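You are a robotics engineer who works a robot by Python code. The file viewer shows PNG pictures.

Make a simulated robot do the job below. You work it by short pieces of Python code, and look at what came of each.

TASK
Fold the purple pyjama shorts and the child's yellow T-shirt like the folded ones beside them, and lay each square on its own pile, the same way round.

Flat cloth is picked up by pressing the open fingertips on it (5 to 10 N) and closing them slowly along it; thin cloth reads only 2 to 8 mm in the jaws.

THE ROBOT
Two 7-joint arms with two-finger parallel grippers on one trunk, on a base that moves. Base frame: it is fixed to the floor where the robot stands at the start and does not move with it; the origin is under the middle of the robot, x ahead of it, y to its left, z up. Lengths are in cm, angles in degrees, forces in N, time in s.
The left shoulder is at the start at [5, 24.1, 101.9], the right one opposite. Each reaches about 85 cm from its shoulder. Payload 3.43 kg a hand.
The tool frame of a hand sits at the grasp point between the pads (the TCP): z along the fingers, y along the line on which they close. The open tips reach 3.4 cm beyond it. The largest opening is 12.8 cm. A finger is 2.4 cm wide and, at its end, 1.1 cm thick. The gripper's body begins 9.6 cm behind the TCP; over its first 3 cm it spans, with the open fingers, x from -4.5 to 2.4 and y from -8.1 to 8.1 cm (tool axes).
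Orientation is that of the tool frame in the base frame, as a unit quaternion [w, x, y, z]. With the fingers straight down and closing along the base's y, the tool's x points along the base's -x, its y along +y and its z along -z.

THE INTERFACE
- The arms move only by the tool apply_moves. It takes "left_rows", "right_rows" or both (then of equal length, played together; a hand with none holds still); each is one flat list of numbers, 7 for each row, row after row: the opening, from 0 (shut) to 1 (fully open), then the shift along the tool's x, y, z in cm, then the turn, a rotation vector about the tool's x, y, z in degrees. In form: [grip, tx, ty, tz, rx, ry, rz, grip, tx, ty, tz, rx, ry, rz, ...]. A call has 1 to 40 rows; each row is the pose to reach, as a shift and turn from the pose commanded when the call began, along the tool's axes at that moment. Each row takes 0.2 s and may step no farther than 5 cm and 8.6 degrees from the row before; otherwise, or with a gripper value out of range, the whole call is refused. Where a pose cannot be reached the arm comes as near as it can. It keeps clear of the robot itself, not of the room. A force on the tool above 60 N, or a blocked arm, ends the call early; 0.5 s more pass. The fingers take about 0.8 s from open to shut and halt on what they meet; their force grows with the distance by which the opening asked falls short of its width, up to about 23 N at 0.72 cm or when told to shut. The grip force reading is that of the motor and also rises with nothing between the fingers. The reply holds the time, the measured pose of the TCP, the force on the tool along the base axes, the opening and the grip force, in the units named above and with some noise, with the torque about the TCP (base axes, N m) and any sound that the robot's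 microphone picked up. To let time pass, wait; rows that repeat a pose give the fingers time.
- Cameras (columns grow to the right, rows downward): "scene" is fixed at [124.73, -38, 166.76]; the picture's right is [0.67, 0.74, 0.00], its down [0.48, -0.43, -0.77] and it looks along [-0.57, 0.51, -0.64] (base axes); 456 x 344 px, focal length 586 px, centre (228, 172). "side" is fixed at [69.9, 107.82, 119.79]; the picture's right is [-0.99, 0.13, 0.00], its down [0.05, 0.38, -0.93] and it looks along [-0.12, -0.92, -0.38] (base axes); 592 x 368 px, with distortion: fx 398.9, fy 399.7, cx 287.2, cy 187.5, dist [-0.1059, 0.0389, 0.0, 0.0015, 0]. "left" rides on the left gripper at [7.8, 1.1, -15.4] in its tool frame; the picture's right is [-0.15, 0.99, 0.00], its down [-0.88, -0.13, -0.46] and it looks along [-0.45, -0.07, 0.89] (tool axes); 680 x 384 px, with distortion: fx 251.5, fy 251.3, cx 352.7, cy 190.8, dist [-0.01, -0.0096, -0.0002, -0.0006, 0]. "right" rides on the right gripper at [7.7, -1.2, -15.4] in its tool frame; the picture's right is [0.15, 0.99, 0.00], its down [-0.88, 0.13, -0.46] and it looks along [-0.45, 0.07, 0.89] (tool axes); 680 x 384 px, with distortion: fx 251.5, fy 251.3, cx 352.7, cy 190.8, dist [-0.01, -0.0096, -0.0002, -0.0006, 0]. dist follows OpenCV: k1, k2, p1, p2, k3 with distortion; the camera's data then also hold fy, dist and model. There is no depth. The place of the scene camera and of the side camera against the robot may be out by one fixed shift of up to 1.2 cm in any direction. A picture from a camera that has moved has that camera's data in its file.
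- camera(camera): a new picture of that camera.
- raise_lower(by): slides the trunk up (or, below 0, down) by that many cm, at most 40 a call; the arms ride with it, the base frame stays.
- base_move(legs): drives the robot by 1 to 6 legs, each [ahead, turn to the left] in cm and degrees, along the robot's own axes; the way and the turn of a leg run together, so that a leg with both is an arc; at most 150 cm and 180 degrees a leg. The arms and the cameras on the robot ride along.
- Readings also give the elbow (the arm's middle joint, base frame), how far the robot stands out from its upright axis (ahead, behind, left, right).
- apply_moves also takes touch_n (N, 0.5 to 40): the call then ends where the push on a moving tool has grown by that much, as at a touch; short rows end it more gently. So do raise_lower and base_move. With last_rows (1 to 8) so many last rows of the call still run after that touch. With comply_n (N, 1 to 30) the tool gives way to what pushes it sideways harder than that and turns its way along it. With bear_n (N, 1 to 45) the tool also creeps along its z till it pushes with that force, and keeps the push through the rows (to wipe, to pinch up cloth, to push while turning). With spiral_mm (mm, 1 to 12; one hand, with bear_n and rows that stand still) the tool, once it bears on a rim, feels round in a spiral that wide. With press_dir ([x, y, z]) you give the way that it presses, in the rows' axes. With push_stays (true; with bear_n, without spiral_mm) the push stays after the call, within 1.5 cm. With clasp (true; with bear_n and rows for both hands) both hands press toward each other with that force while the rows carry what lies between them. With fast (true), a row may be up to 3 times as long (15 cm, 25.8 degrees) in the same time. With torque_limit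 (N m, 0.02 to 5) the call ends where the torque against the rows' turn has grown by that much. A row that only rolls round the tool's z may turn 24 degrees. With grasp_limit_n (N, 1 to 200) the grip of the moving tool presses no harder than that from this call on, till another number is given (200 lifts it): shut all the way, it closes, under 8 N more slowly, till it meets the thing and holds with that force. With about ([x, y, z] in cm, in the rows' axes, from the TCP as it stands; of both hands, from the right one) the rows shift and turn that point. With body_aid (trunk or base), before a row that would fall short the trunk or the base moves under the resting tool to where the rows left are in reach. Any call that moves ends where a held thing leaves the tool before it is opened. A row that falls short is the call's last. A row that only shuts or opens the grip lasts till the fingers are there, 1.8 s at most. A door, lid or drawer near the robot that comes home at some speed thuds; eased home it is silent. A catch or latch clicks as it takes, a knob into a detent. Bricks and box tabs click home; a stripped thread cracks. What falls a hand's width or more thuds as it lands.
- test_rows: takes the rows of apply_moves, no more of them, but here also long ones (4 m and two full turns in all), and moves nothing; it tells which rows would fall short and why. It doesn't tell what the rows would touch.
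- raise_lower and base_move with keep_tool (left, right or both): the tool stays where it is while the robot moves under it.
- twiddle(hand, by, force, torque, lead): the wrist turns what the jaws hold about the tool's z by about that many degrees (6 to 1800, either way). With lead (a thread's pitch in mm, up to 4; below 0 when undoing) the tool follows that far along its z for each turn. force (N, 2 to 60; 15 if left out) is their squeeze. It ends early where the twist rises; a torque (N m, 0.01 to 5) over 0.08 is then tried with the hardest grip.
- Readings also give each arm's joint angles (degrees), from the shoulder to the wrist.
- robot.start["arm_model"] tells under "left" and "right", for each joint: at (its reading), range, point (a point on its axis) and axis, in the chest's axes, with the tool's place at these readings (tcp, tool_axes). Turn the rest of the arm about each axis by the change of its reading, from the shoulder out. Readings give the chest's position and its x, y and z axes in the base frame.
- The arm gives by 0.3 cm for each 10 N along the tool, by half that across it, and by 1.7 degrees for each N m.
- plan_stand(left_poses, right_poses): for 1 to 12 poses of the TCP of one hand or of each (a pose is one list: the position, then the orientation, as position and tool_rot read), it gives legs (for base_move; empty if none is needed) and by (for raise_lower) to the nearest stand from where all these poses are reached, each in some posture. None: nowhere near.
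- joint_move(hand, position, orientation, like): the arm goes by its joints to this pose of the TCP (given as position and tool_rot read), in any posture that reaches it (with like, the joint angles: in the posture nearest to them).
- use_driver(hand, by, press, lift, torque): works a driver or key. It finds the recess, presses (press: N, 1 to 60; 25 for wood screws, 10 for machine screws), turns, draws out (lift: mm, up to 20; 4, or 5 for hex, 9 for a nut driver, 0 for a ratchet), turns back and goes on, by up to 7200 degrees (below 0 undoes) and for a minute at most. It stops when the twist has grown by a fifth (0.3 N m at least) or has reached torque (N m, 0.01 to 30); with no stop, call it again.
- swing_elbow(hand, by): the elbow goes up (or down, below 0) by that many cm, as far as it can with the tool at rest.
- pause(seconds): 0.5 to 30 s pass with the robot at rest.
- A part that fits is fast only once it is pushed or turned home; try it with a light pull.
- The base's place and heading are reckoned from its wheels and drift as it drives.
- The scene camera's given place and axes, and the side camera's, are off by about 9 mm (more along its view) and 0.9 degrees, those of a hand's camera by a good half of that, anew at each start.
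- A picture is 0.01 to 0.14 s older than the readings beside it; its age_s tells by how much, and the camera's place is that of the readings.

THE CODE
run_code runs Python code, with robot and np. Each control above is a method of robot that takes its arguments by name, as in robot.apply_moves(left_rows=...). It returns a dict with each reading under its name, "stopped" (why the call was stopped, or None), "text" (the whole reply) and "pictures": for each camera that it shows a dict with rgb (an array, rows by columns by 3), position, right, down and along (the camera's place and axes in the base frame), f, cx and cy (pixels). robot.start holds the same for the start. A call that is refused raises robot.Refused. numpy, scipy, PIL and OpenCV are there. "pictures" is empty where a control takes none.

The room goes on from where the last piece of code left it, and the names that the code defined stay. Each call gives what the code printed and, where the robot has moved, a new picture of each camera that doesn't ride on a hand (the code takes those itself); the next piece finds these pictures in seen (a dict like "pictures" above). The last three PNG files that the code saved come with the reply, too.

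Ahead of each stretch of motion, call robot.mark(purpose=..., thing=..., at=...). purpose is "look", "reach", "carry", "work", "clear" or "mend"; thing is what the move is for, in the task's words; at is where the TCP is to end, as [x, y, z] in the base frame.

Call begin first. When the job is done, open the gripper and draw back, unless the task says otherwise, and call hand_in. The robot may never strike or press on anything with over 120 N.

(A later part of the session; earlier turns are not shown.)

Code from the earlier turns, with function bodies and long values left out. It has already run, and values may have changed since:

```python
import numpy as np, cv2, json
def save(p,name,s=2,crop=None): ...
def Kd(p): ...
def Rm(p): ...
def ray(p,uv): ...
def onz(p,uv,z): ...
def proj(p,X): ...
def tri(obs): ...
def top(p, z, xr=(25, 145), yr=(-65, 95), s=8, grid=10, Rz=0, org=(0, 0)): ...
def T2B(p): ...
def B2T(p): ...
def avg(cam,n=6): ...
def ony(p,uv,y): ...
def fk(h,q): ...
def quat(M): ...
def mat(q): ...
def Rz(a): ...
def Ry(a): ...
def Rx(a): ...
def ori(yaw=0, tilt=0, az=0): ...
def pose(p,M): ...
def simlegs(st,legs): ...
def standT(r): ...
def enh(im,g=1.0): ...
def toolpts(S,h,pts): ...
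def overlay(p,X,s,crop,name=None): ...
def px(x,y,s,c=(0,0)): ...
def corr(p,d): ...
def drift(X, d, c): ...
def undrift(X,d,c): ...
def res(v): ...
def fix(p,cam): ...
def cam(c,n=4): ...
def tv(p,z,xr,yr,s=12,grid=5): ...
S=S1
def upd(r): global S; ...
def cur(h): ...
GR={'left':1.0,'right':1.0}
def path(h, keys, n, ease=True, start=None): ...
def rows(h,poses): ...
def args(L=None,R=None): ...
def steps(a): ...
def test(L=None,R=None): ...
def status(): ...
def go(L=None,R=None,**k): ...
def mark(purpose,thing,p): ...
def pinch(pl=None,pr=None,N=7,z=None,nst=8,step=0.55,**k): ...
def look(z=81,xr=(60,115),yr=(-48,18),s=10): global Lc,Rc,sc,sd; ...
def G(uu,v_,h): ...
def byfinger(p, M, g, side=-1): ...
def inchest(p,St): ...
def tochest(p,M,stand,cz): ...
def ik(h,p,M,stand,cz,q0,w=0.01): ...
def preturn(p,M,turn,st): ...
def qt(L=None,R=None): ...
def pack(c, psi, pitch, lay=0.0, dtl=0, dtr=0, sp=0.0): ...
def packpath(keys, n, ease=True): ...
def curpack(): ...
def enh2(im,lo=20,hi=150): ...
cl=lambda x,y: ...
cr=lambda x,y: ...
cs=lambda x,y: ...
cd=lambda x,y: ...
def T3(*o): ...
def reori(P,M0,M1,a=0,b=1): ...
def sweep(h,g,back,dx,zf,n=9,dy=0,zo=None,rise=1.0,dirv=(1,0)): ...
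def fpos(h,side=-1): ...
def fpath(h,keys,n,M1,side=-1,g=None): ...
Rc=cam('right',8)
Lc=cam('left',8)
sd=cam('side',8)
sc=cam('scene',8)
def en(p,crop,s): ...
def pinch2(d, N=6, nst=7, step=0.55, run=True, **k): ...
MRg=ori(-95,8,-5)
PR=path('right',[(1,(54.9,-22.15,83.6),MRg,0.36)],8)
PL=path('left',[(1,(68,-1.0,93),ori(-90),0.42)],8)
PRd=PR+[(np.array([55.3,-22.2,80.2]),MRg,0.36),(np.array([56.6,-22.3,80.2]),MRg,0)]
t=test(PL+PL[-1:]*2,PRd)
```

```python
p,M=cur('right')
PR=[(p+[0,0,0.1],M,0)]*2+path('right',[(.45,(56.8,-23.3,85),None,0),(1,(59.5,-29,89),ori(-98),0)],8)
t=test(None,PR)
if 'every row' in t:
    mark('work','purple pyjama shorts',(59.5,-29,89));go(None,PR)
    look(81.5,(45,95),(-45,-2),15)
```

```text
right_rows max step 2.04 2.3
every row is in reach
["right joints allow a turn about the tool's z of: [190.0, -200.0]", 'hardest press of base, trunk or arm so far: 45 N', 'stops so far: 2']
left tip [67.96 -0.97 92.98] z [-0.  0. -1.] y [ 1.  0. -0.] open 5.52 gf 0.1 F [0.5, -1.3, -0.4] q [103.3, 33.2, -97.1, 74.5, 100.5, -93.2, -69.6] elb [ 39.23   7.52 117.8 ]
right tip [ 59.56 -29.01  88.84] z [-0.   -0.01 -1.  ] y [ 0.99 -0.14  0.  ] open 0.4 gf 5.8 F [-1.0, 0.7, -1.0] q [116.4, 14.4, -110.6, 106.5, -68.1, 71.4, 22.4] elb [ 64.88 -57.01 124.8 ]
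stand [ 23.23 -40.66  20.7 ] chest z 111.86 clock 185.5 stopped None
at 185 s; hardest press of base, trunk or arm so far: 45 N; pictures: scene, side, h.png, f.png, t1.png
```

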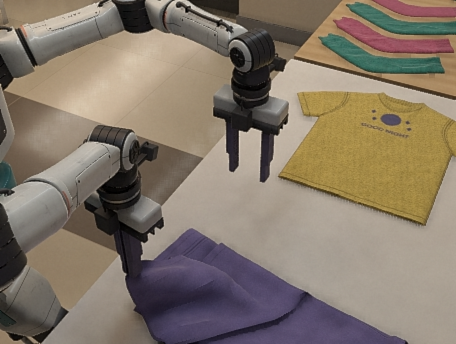

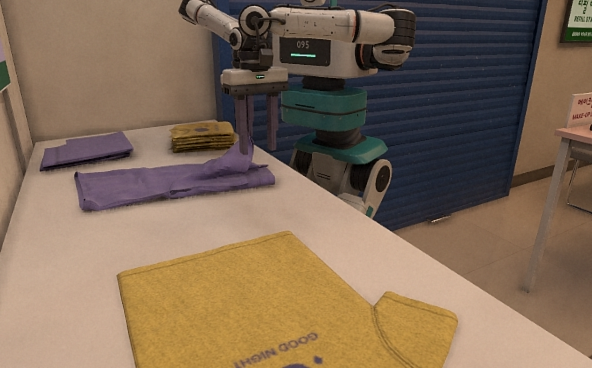

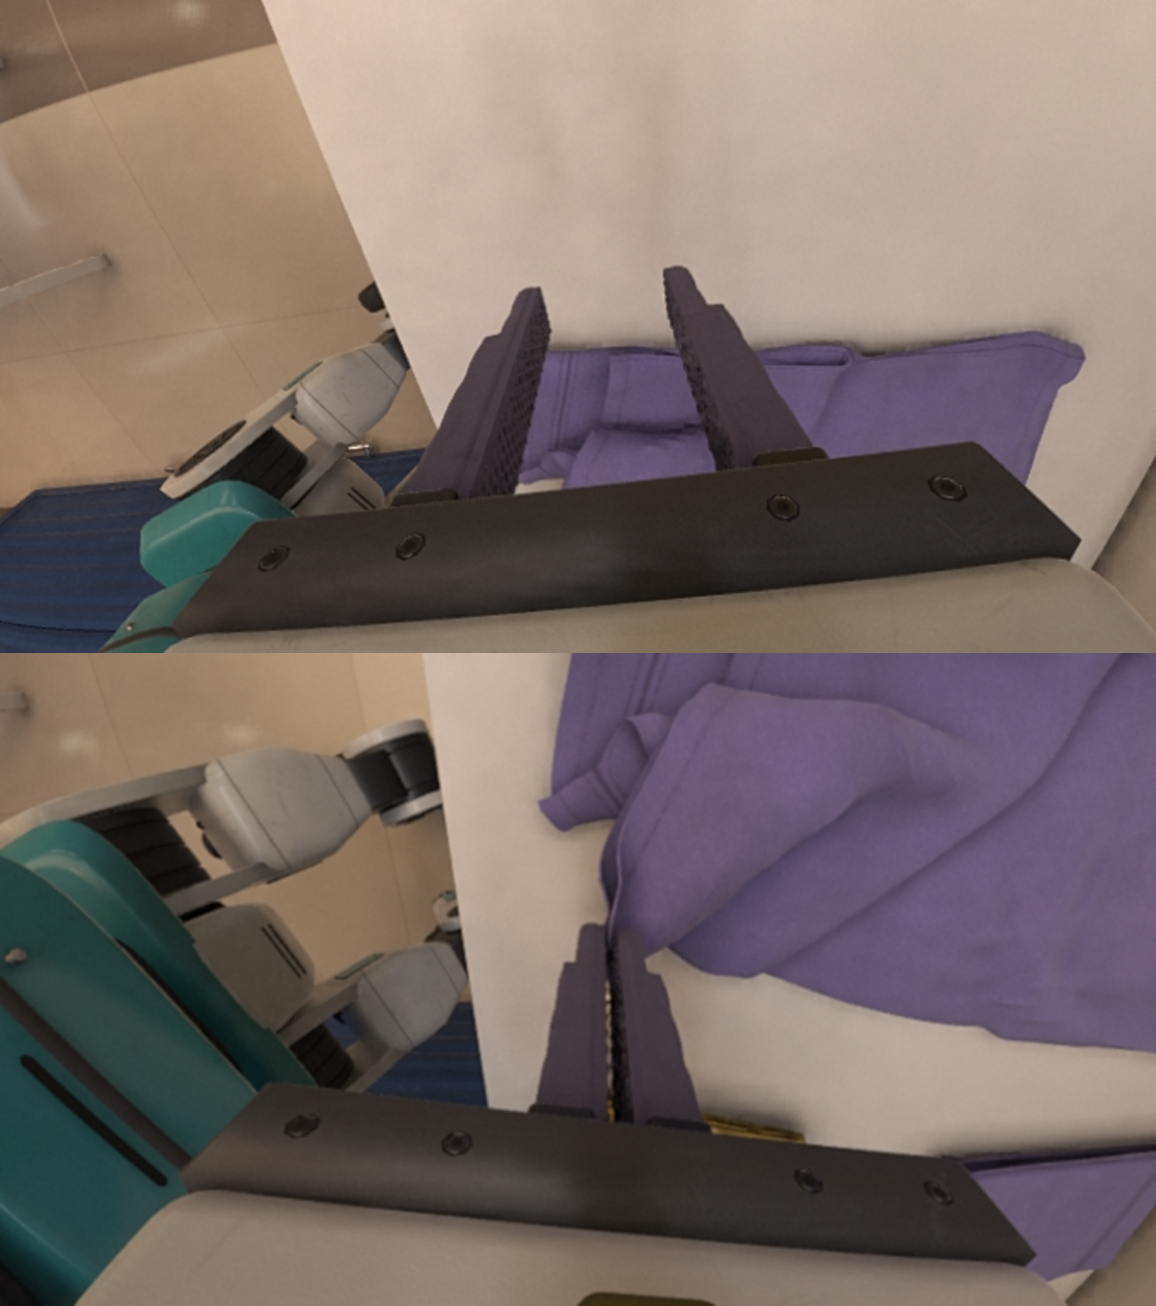

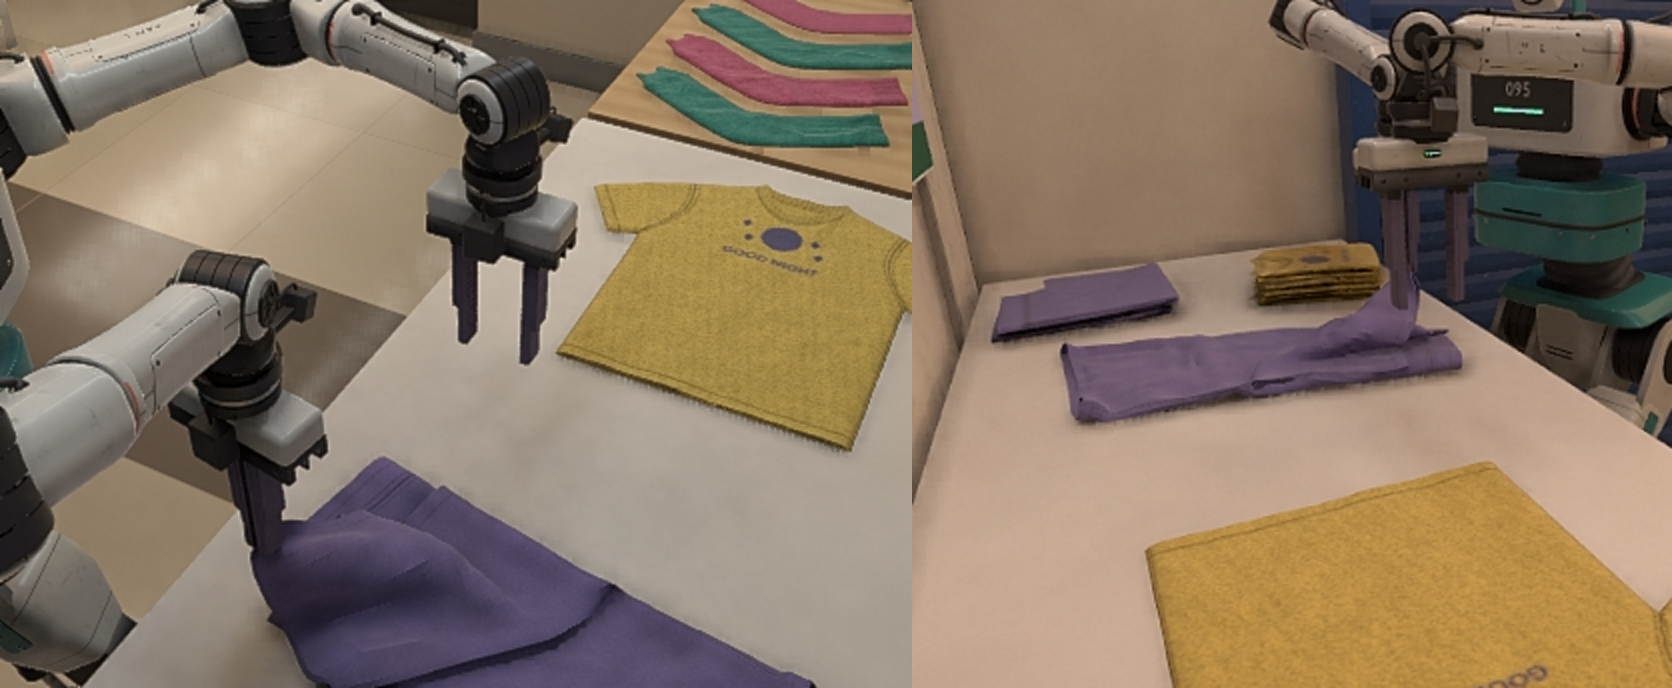

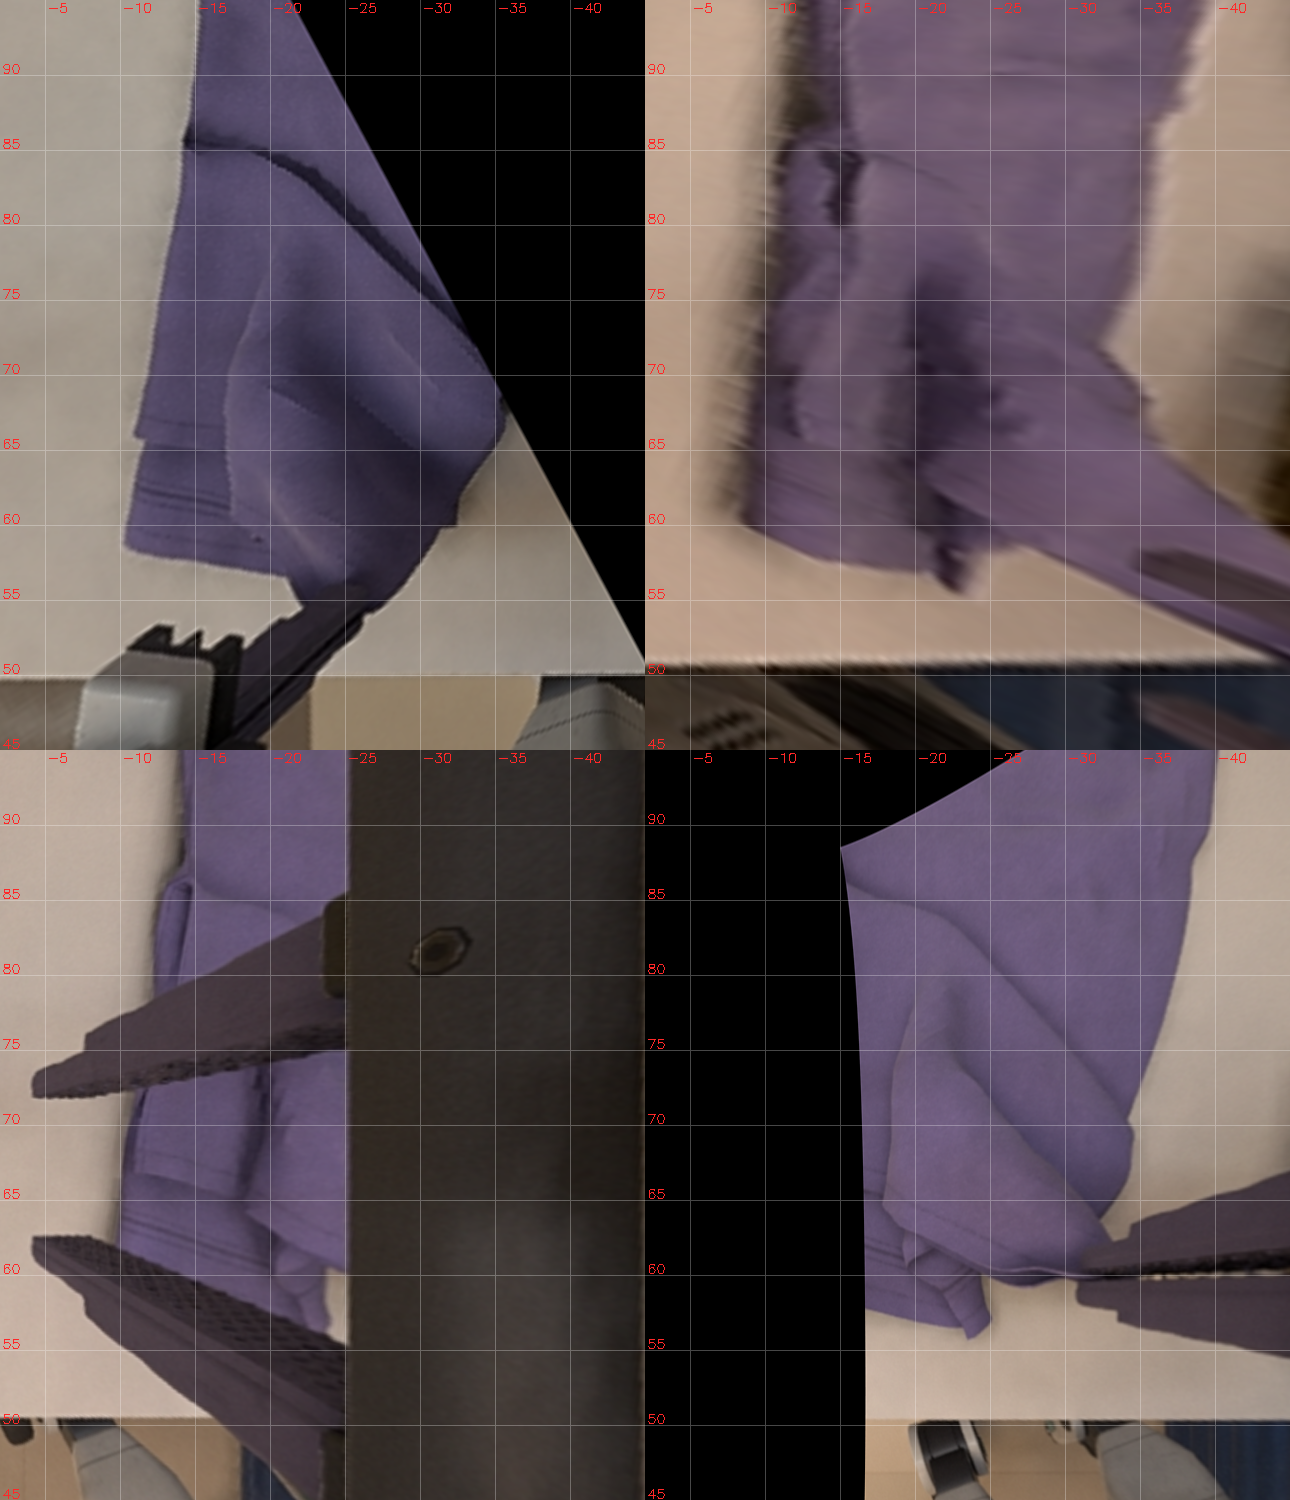

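```python
PR=path('right',[(1,(66.5,-35.5,90.5),ori(-98),0)],8)
MLg=ori(-99)
PL=path('left',[(.6,(70.3,-10.5,88.5),MLg,None),(1,(70.7,-13.1,84.3),MLg,0.44)],8)
t=test(PL+[(np.array([70.7,-13.1,80.5]),MLg,0.44)],PR+PR[-1:])
if 'every row' in t:
    mark('reach','purple pyjama shorts',(70.7,-13.1,81.3));go(PL,PR)
    look(81.8,(50,90),(-40,-4),18)
```

```text
left_rows max step 3.8 2.3
right_rows max step 1.46 0.1
every row is in reach
["left joints allow a turn about the tool's z of: [100.0, -240.0]", "right joints allow a turn about the tool's z of: [180.0, -180.0]", 'hardest press of base, trunk or arm so far: 45 N', 'stops so far: 2']
left tip [ 70.65 -13.16  84.28] z [ 0.  0. -1.] y [ 0.99 -0.16  0.  ] open 5.52 gf 0.1 F [-1.3, -0.2, 0.0] q [95.7, 19.0, -100.4, 75.1, 97.5, -83.2, -64.5] elb [ 44.93   2.08 114.5 ]
right tip [ 66.52 -35.5   90.52] z [ 0.01 -0.   -1.  ] y [ 0.99 -0.14  0.01] open 0.4 gf 5.5 F [-1.7, 1.5, -1.5] q [118.4, 28.4, -113.5, 106.9, -68.5, 75.0, 9.1] elb [ 65.09 -64.73 124.5 ]
stand [ 23.23 -40.66  20.7 ] chest z 111.82 clock 187.5 stopped None
at 188 s; hardest press of base, trunk or arm so far: 45 N; pictures: scene, side, h.png, f.png, t1.png
```

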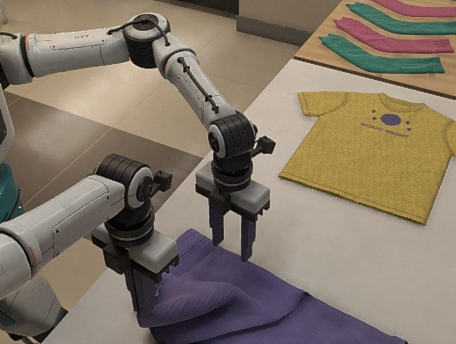

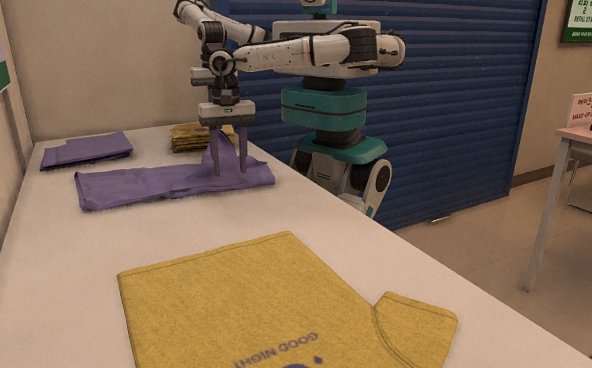

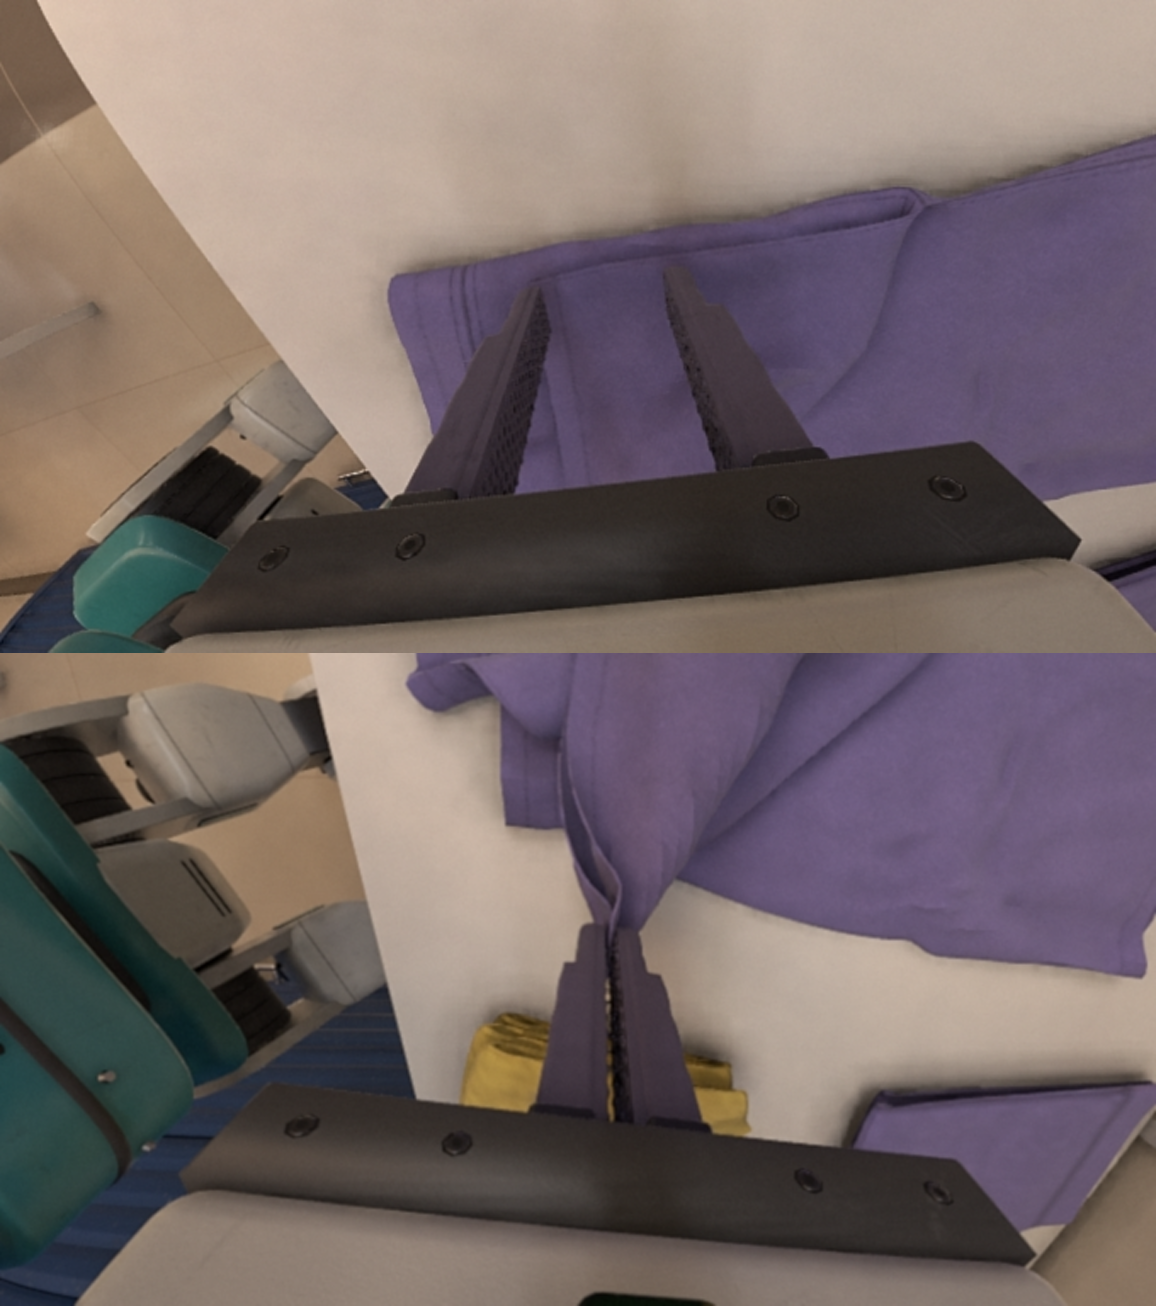

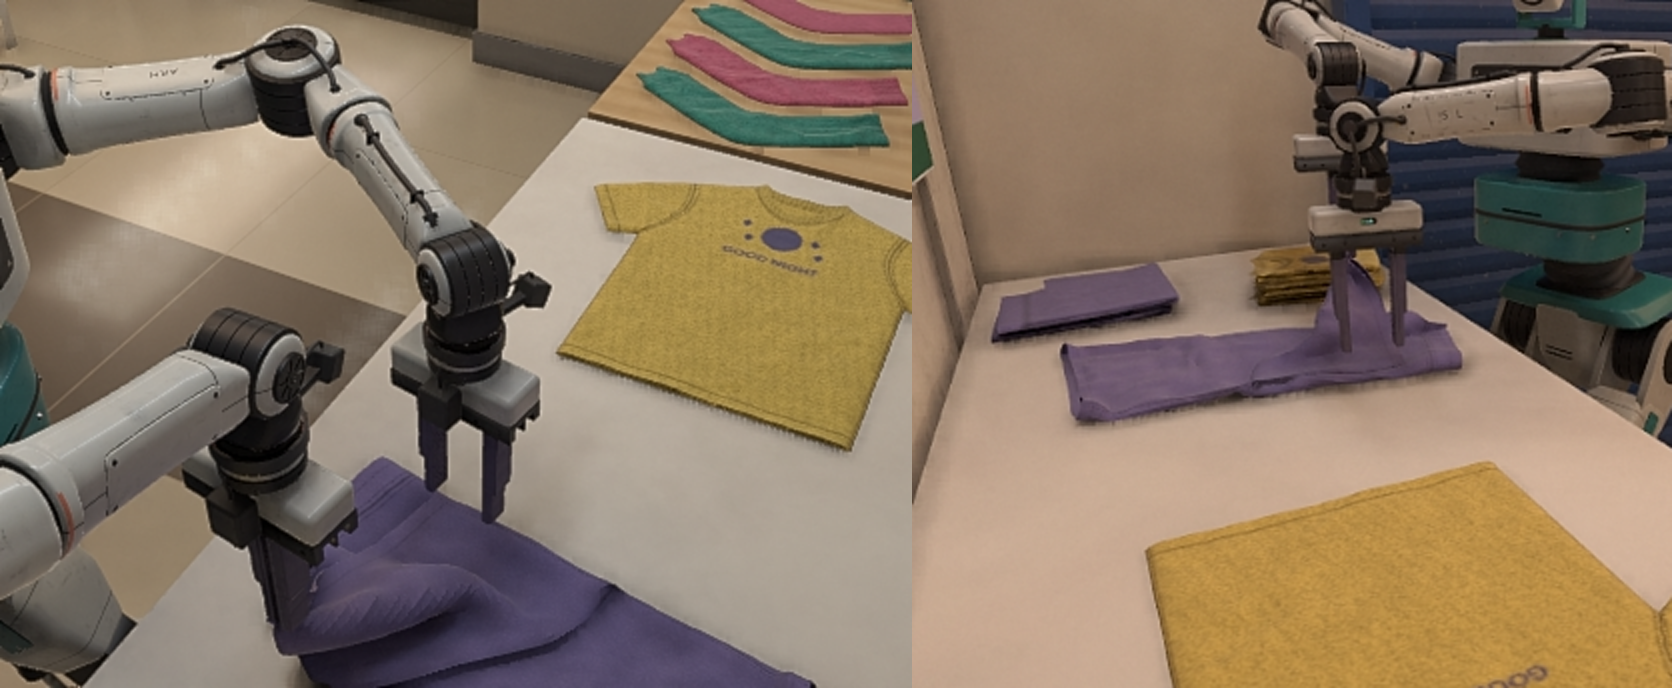

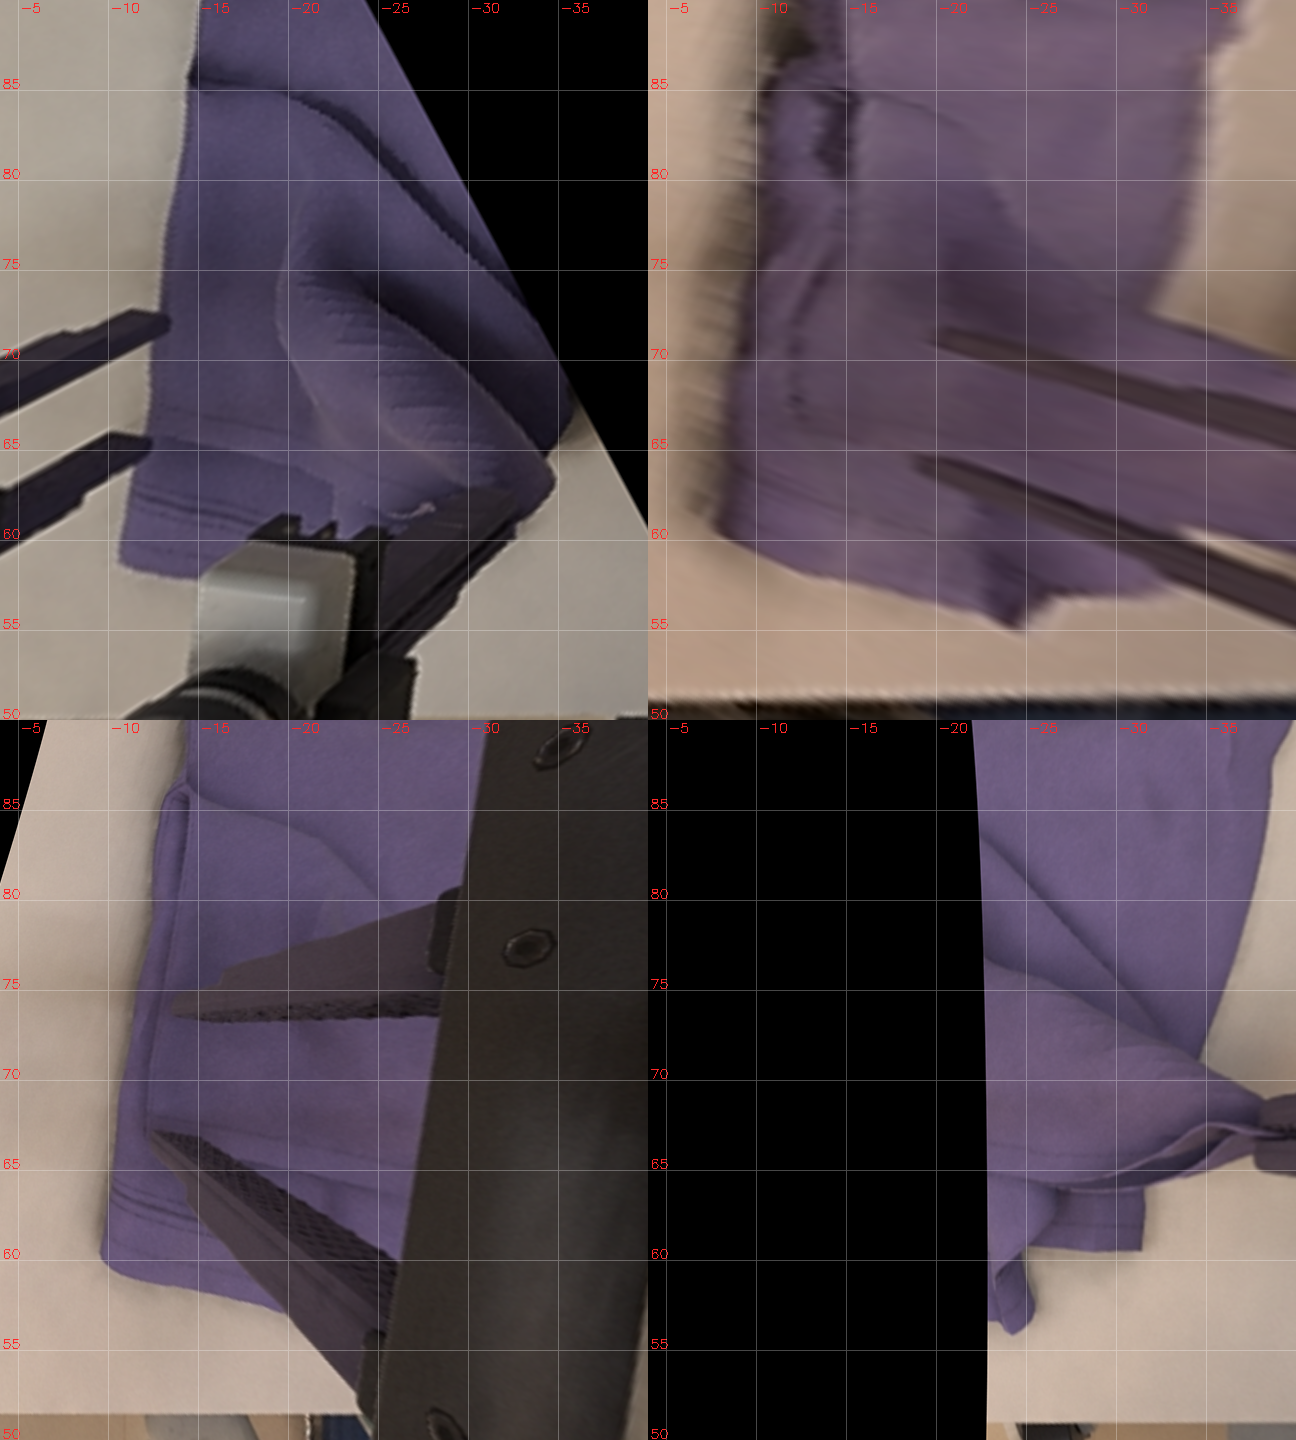

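```python
mark('work','purple pyjama shorts',(72,-14.3,81.3))
pinch2({'left':((70.4,-14.0,82.7),(1.7,-0.27,0))},N=6,nst=6,step=0.6)
p,M=cur('left')
PL=[(p+[0,0,0.1],M,0)]*2+path('left',[(1,(73.5,-14.5,87.5),None,0)],6)
PR=path('right',[(1,(70,-36.8,92),None,0)],8)
go(PL,PR)
look(81.8,(50,90),(-40,-4),18)
```

```text
["left joints allow a turn about the tool's z of: [100.0, -240.0]", 'hardest press of base, trunk or arm so far: 45 N', 'stops so far: 2']
left tip [ 72.1  -14.38  80.92] z [-0.   -0.01 -1.  ] y [ 0.99 -0.16  0.  ] open 0.65 gf 3.5 F [-1.1, -2.3, 6.6] q [91.6, 15.2, -100.5, 69.6, 95.3, -80.8, -66.0] elb [ 46.25   0.43 112.3 ]
right tip [ 66.48 -35.52  90.53] z [ 0.01  0.   -1.  ] y [ 0.99 -0.14  0.01] open 0.4 gf 5.7 F [-1.9, 1.3, -1.3] q [118.3, 28.4, -113.5, 107.0, -68.6, 75.0, 9.2] elb [ 65.09 -64.73 124.5 ]
stand [ 23.23 -40.66  20.7 ] chest z 111.82 clock 191.7 stopped None
["left joints allow a turn about the tool's z of: [100.0, -240.0]", "right joints allow a turn about the tool's z of: [190.0, -170.0]", 'hardest press of base, trunk or arm so far: 45 N', 'stops so far: 2']
left tip [ 73.5  -14.47  87.32] z [-0.   -0.01 -1.  ] y [ 0.99 -0.16 -0.  ] open 0.4 gf 23.0 F [-1.6, -1.1, -0.1] q [96.3, 12.8, -96.4, 64.6, 98.0, -88.0, -68.4] elb [ 46.7   -0.68 114.9 ]
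right tip [ 70.01 -36.83  91.96] z [ 0. -0. -1.] y [ 0.99 -0.14  0.  ] open 0.4 gf 5.5 F [-1.1, 1.3, -1.7] q [118.3, 30.9, -113.2, 101.6, -67.8, 78.3, 2.1] elb [ 65.06 -65.99 124.2 ]
stand [ 23.23 -40.66  20.7 ] chest z 111.81 clock 193.8 stopped None
at 194 s; hardest press of base, trunk or arm so far: 45 N; pictures: scene, side, h.png, f.png, t1.png
```

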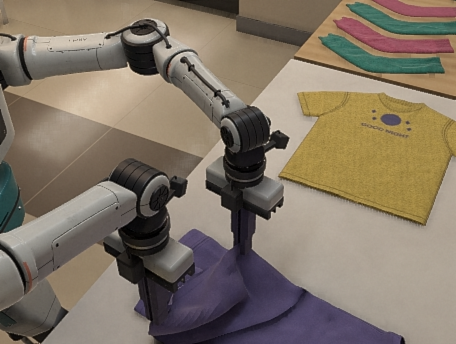

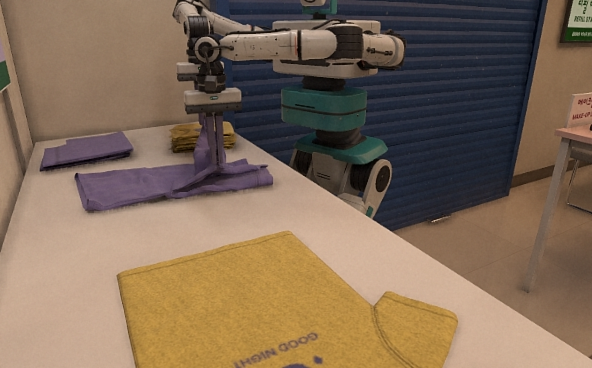

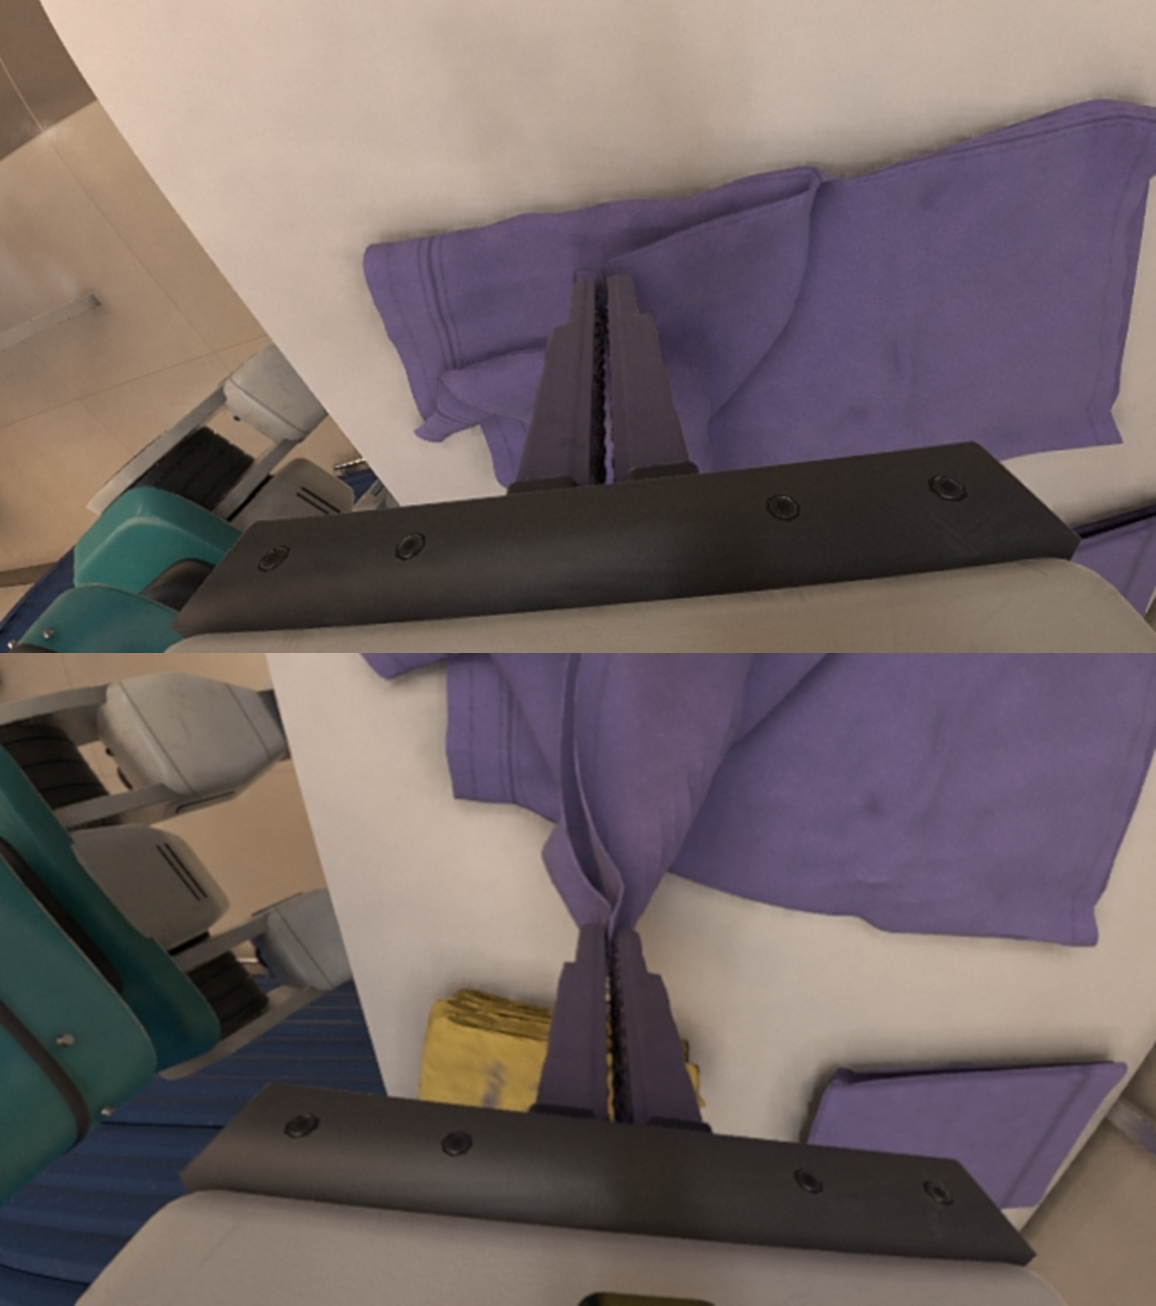

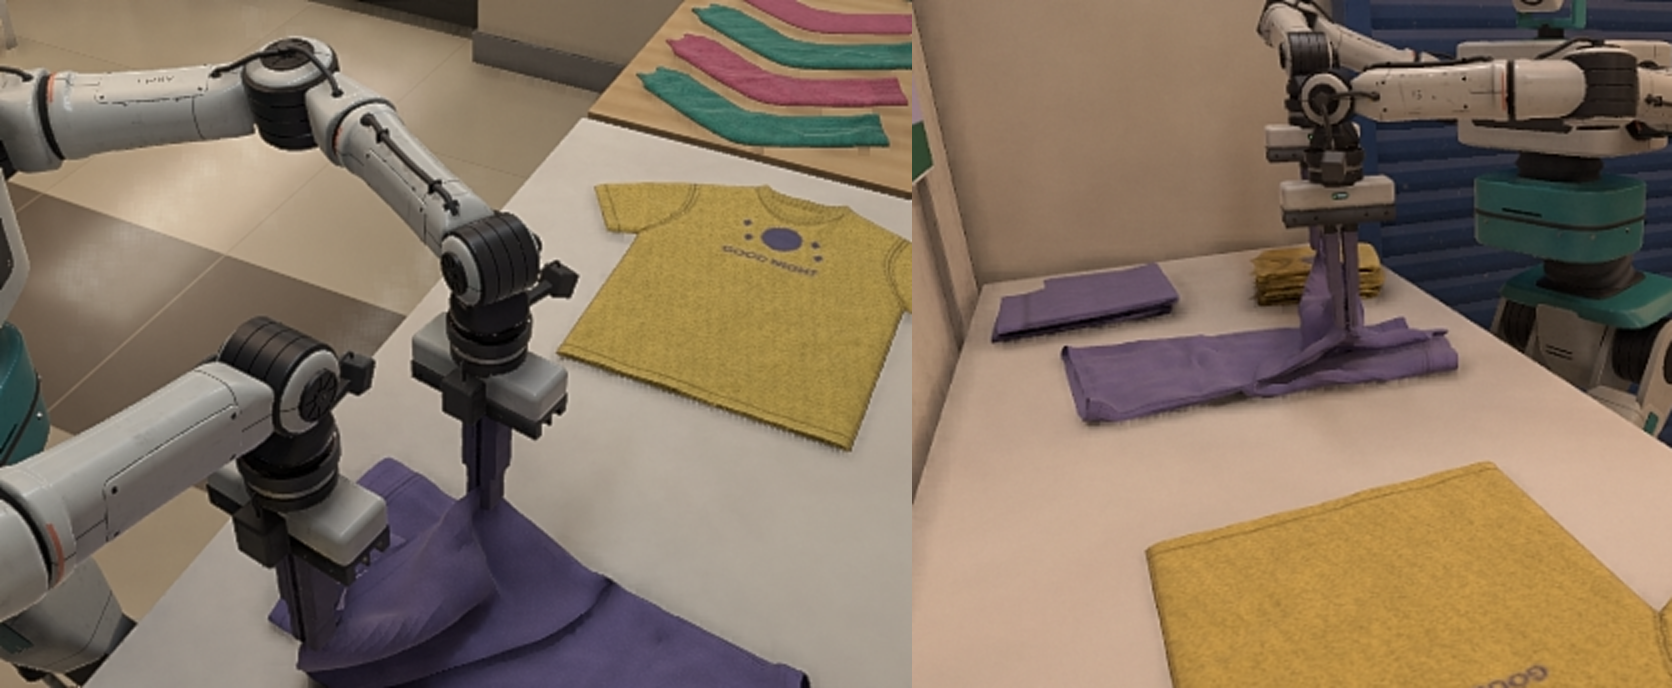

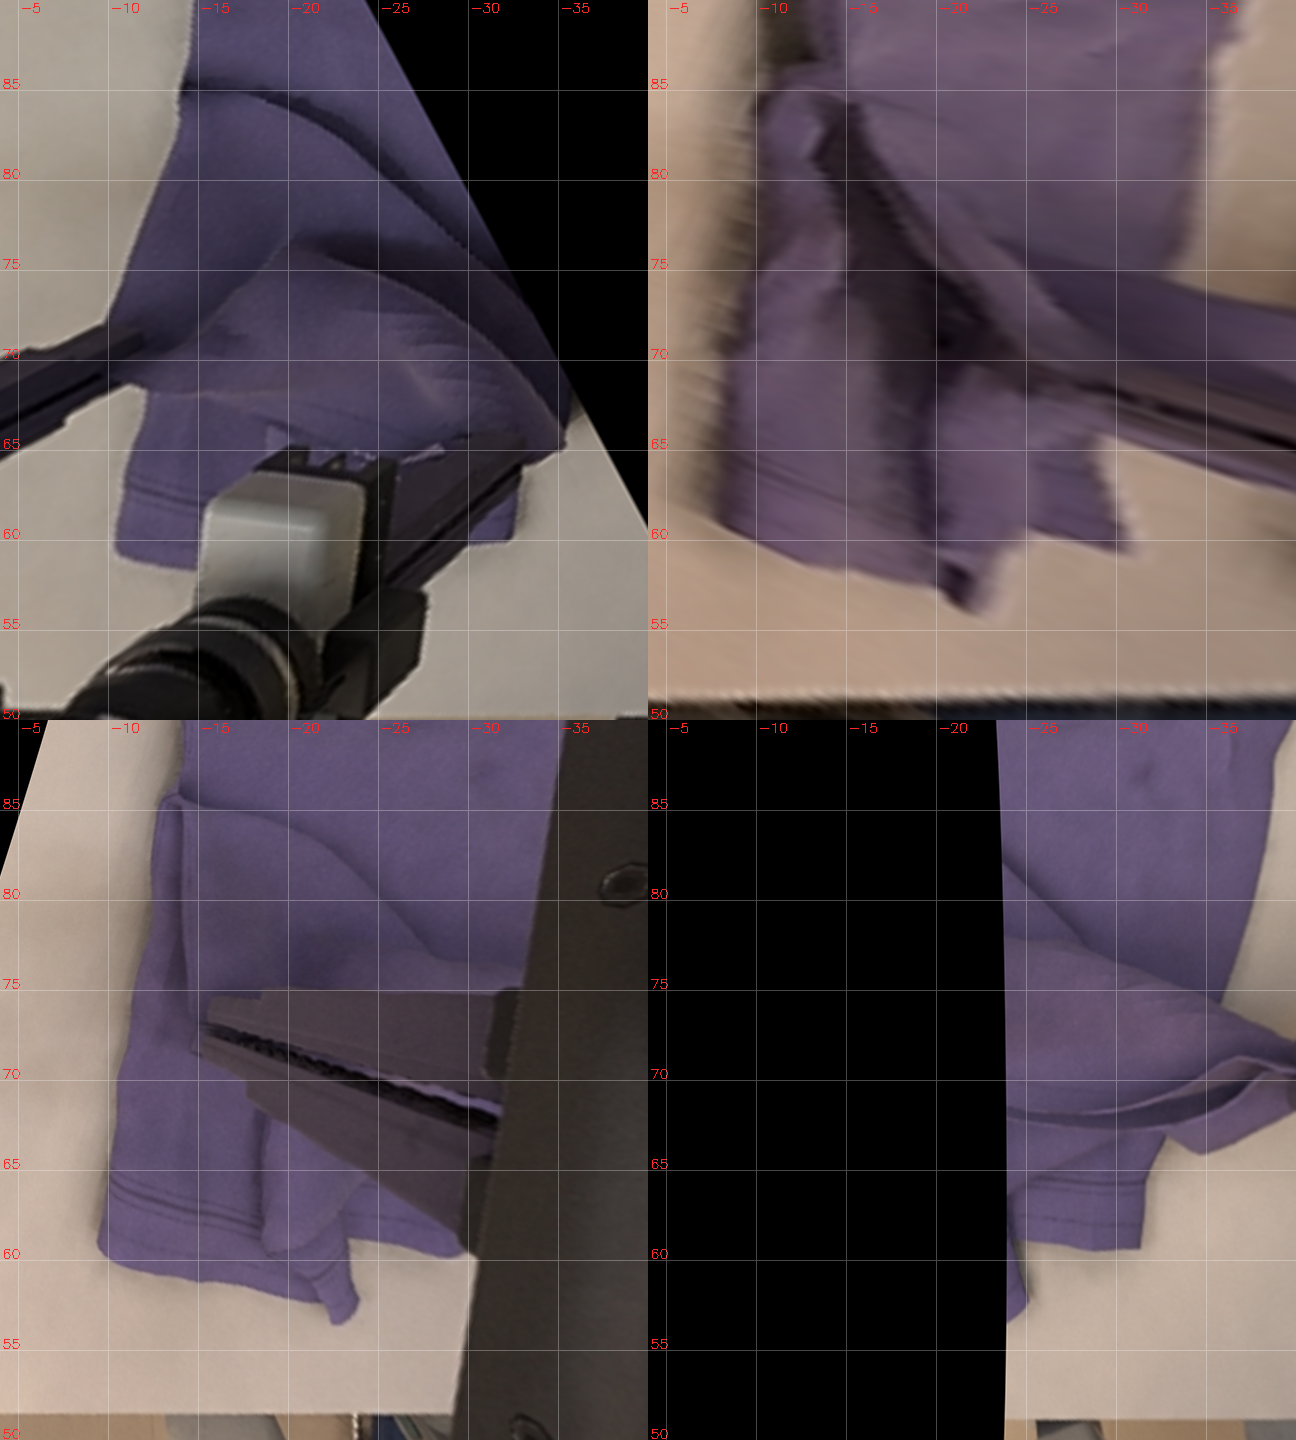

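```python
PL=path('left',[(1,(80,-14.8,92.5),ori(-95),0)],7)
PR=path('right',[(1,(80.5,-38.5,96.5),ori(-100),0)],7)
t=test(PL,PR)
if 'every row' in t:
    mark('work','purple pyjama shorts',(101,-15.3,83));go(PL,PR)
    r=upd(robot.base_move(legs=[[10,-17]],keep_tool='both'));status()
    look(81.3,(50,115),(-48,-4),12)
```

```text
left_rows max step 1.45 0.7
right_rows max step 2.02 0.4
every row is in reach
["left joints allow a turn about the tool's z of: [90.0, -250.0]", "right joints allow a turn about the tool's z of: [200.0, -160.0]", 'hardest press of base, trunk or arm so far: 45 N', 'stops so far: 2']
left tip [ 79.98 -14.78  92.55] z [ 0.  0. -1.] y [ 1.   -0.09  0.  ] open 0.4 gf 22.8 F [0.1, 0.3, -0.6] q [98.5, -7.3, -94.2, 24.4, 98.0, -95.4, -83.7] elb [ 50.24 -10.98 116.3 ]
right tip [ 80.41 -38.51  96.51] z [ 0.    0.01 -1.  ] y [ 0.98 -0.18  0.  ] open 0.4 gf 5.8 F [-1.5, 1.4, -1.2] q [117.0, 28.8, -112.4, 76.9, -65.2, 86.9, -16.3] elb [ 65.28 -64.8  123.9 ]
stand [ 23.23 -40.66  20.7 ] chest z 111.88 clock 195.8 stopped None
left tip [ 80.29 -14.96  92.48] z [ 0.  0. -1.] y [ 1.   -0.09  0.  ] open 0.4 gf 22.7 F [0.8, -0.1, -0.5] q [104.8, 42.3, -96.7, 96.5, 101.0, -92.2, -44.8] elb [ 59.58   6.81 117.9 ]
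right tip [ 80.74 -38.68  96.54] z [ 0.  0. -1.] y [ 0.98 -0.18  0.  ] open 0.4 gf 5.8 F [-0.5, 1.0, -2.1] q [117.3, 13.4, -106.5, 83.2, -62.5, 84.3, -11.5] elb [ 67.79 -65.8  125.4 ]
stand [ 33.34 -38.33   3.5 ] chest z 111.92 clock 199.2 stopped None
at 199 s; hardest press of base, trunk or arm so far: 45 N; pictures: scene, side, h.png, f.png, t1.png
```

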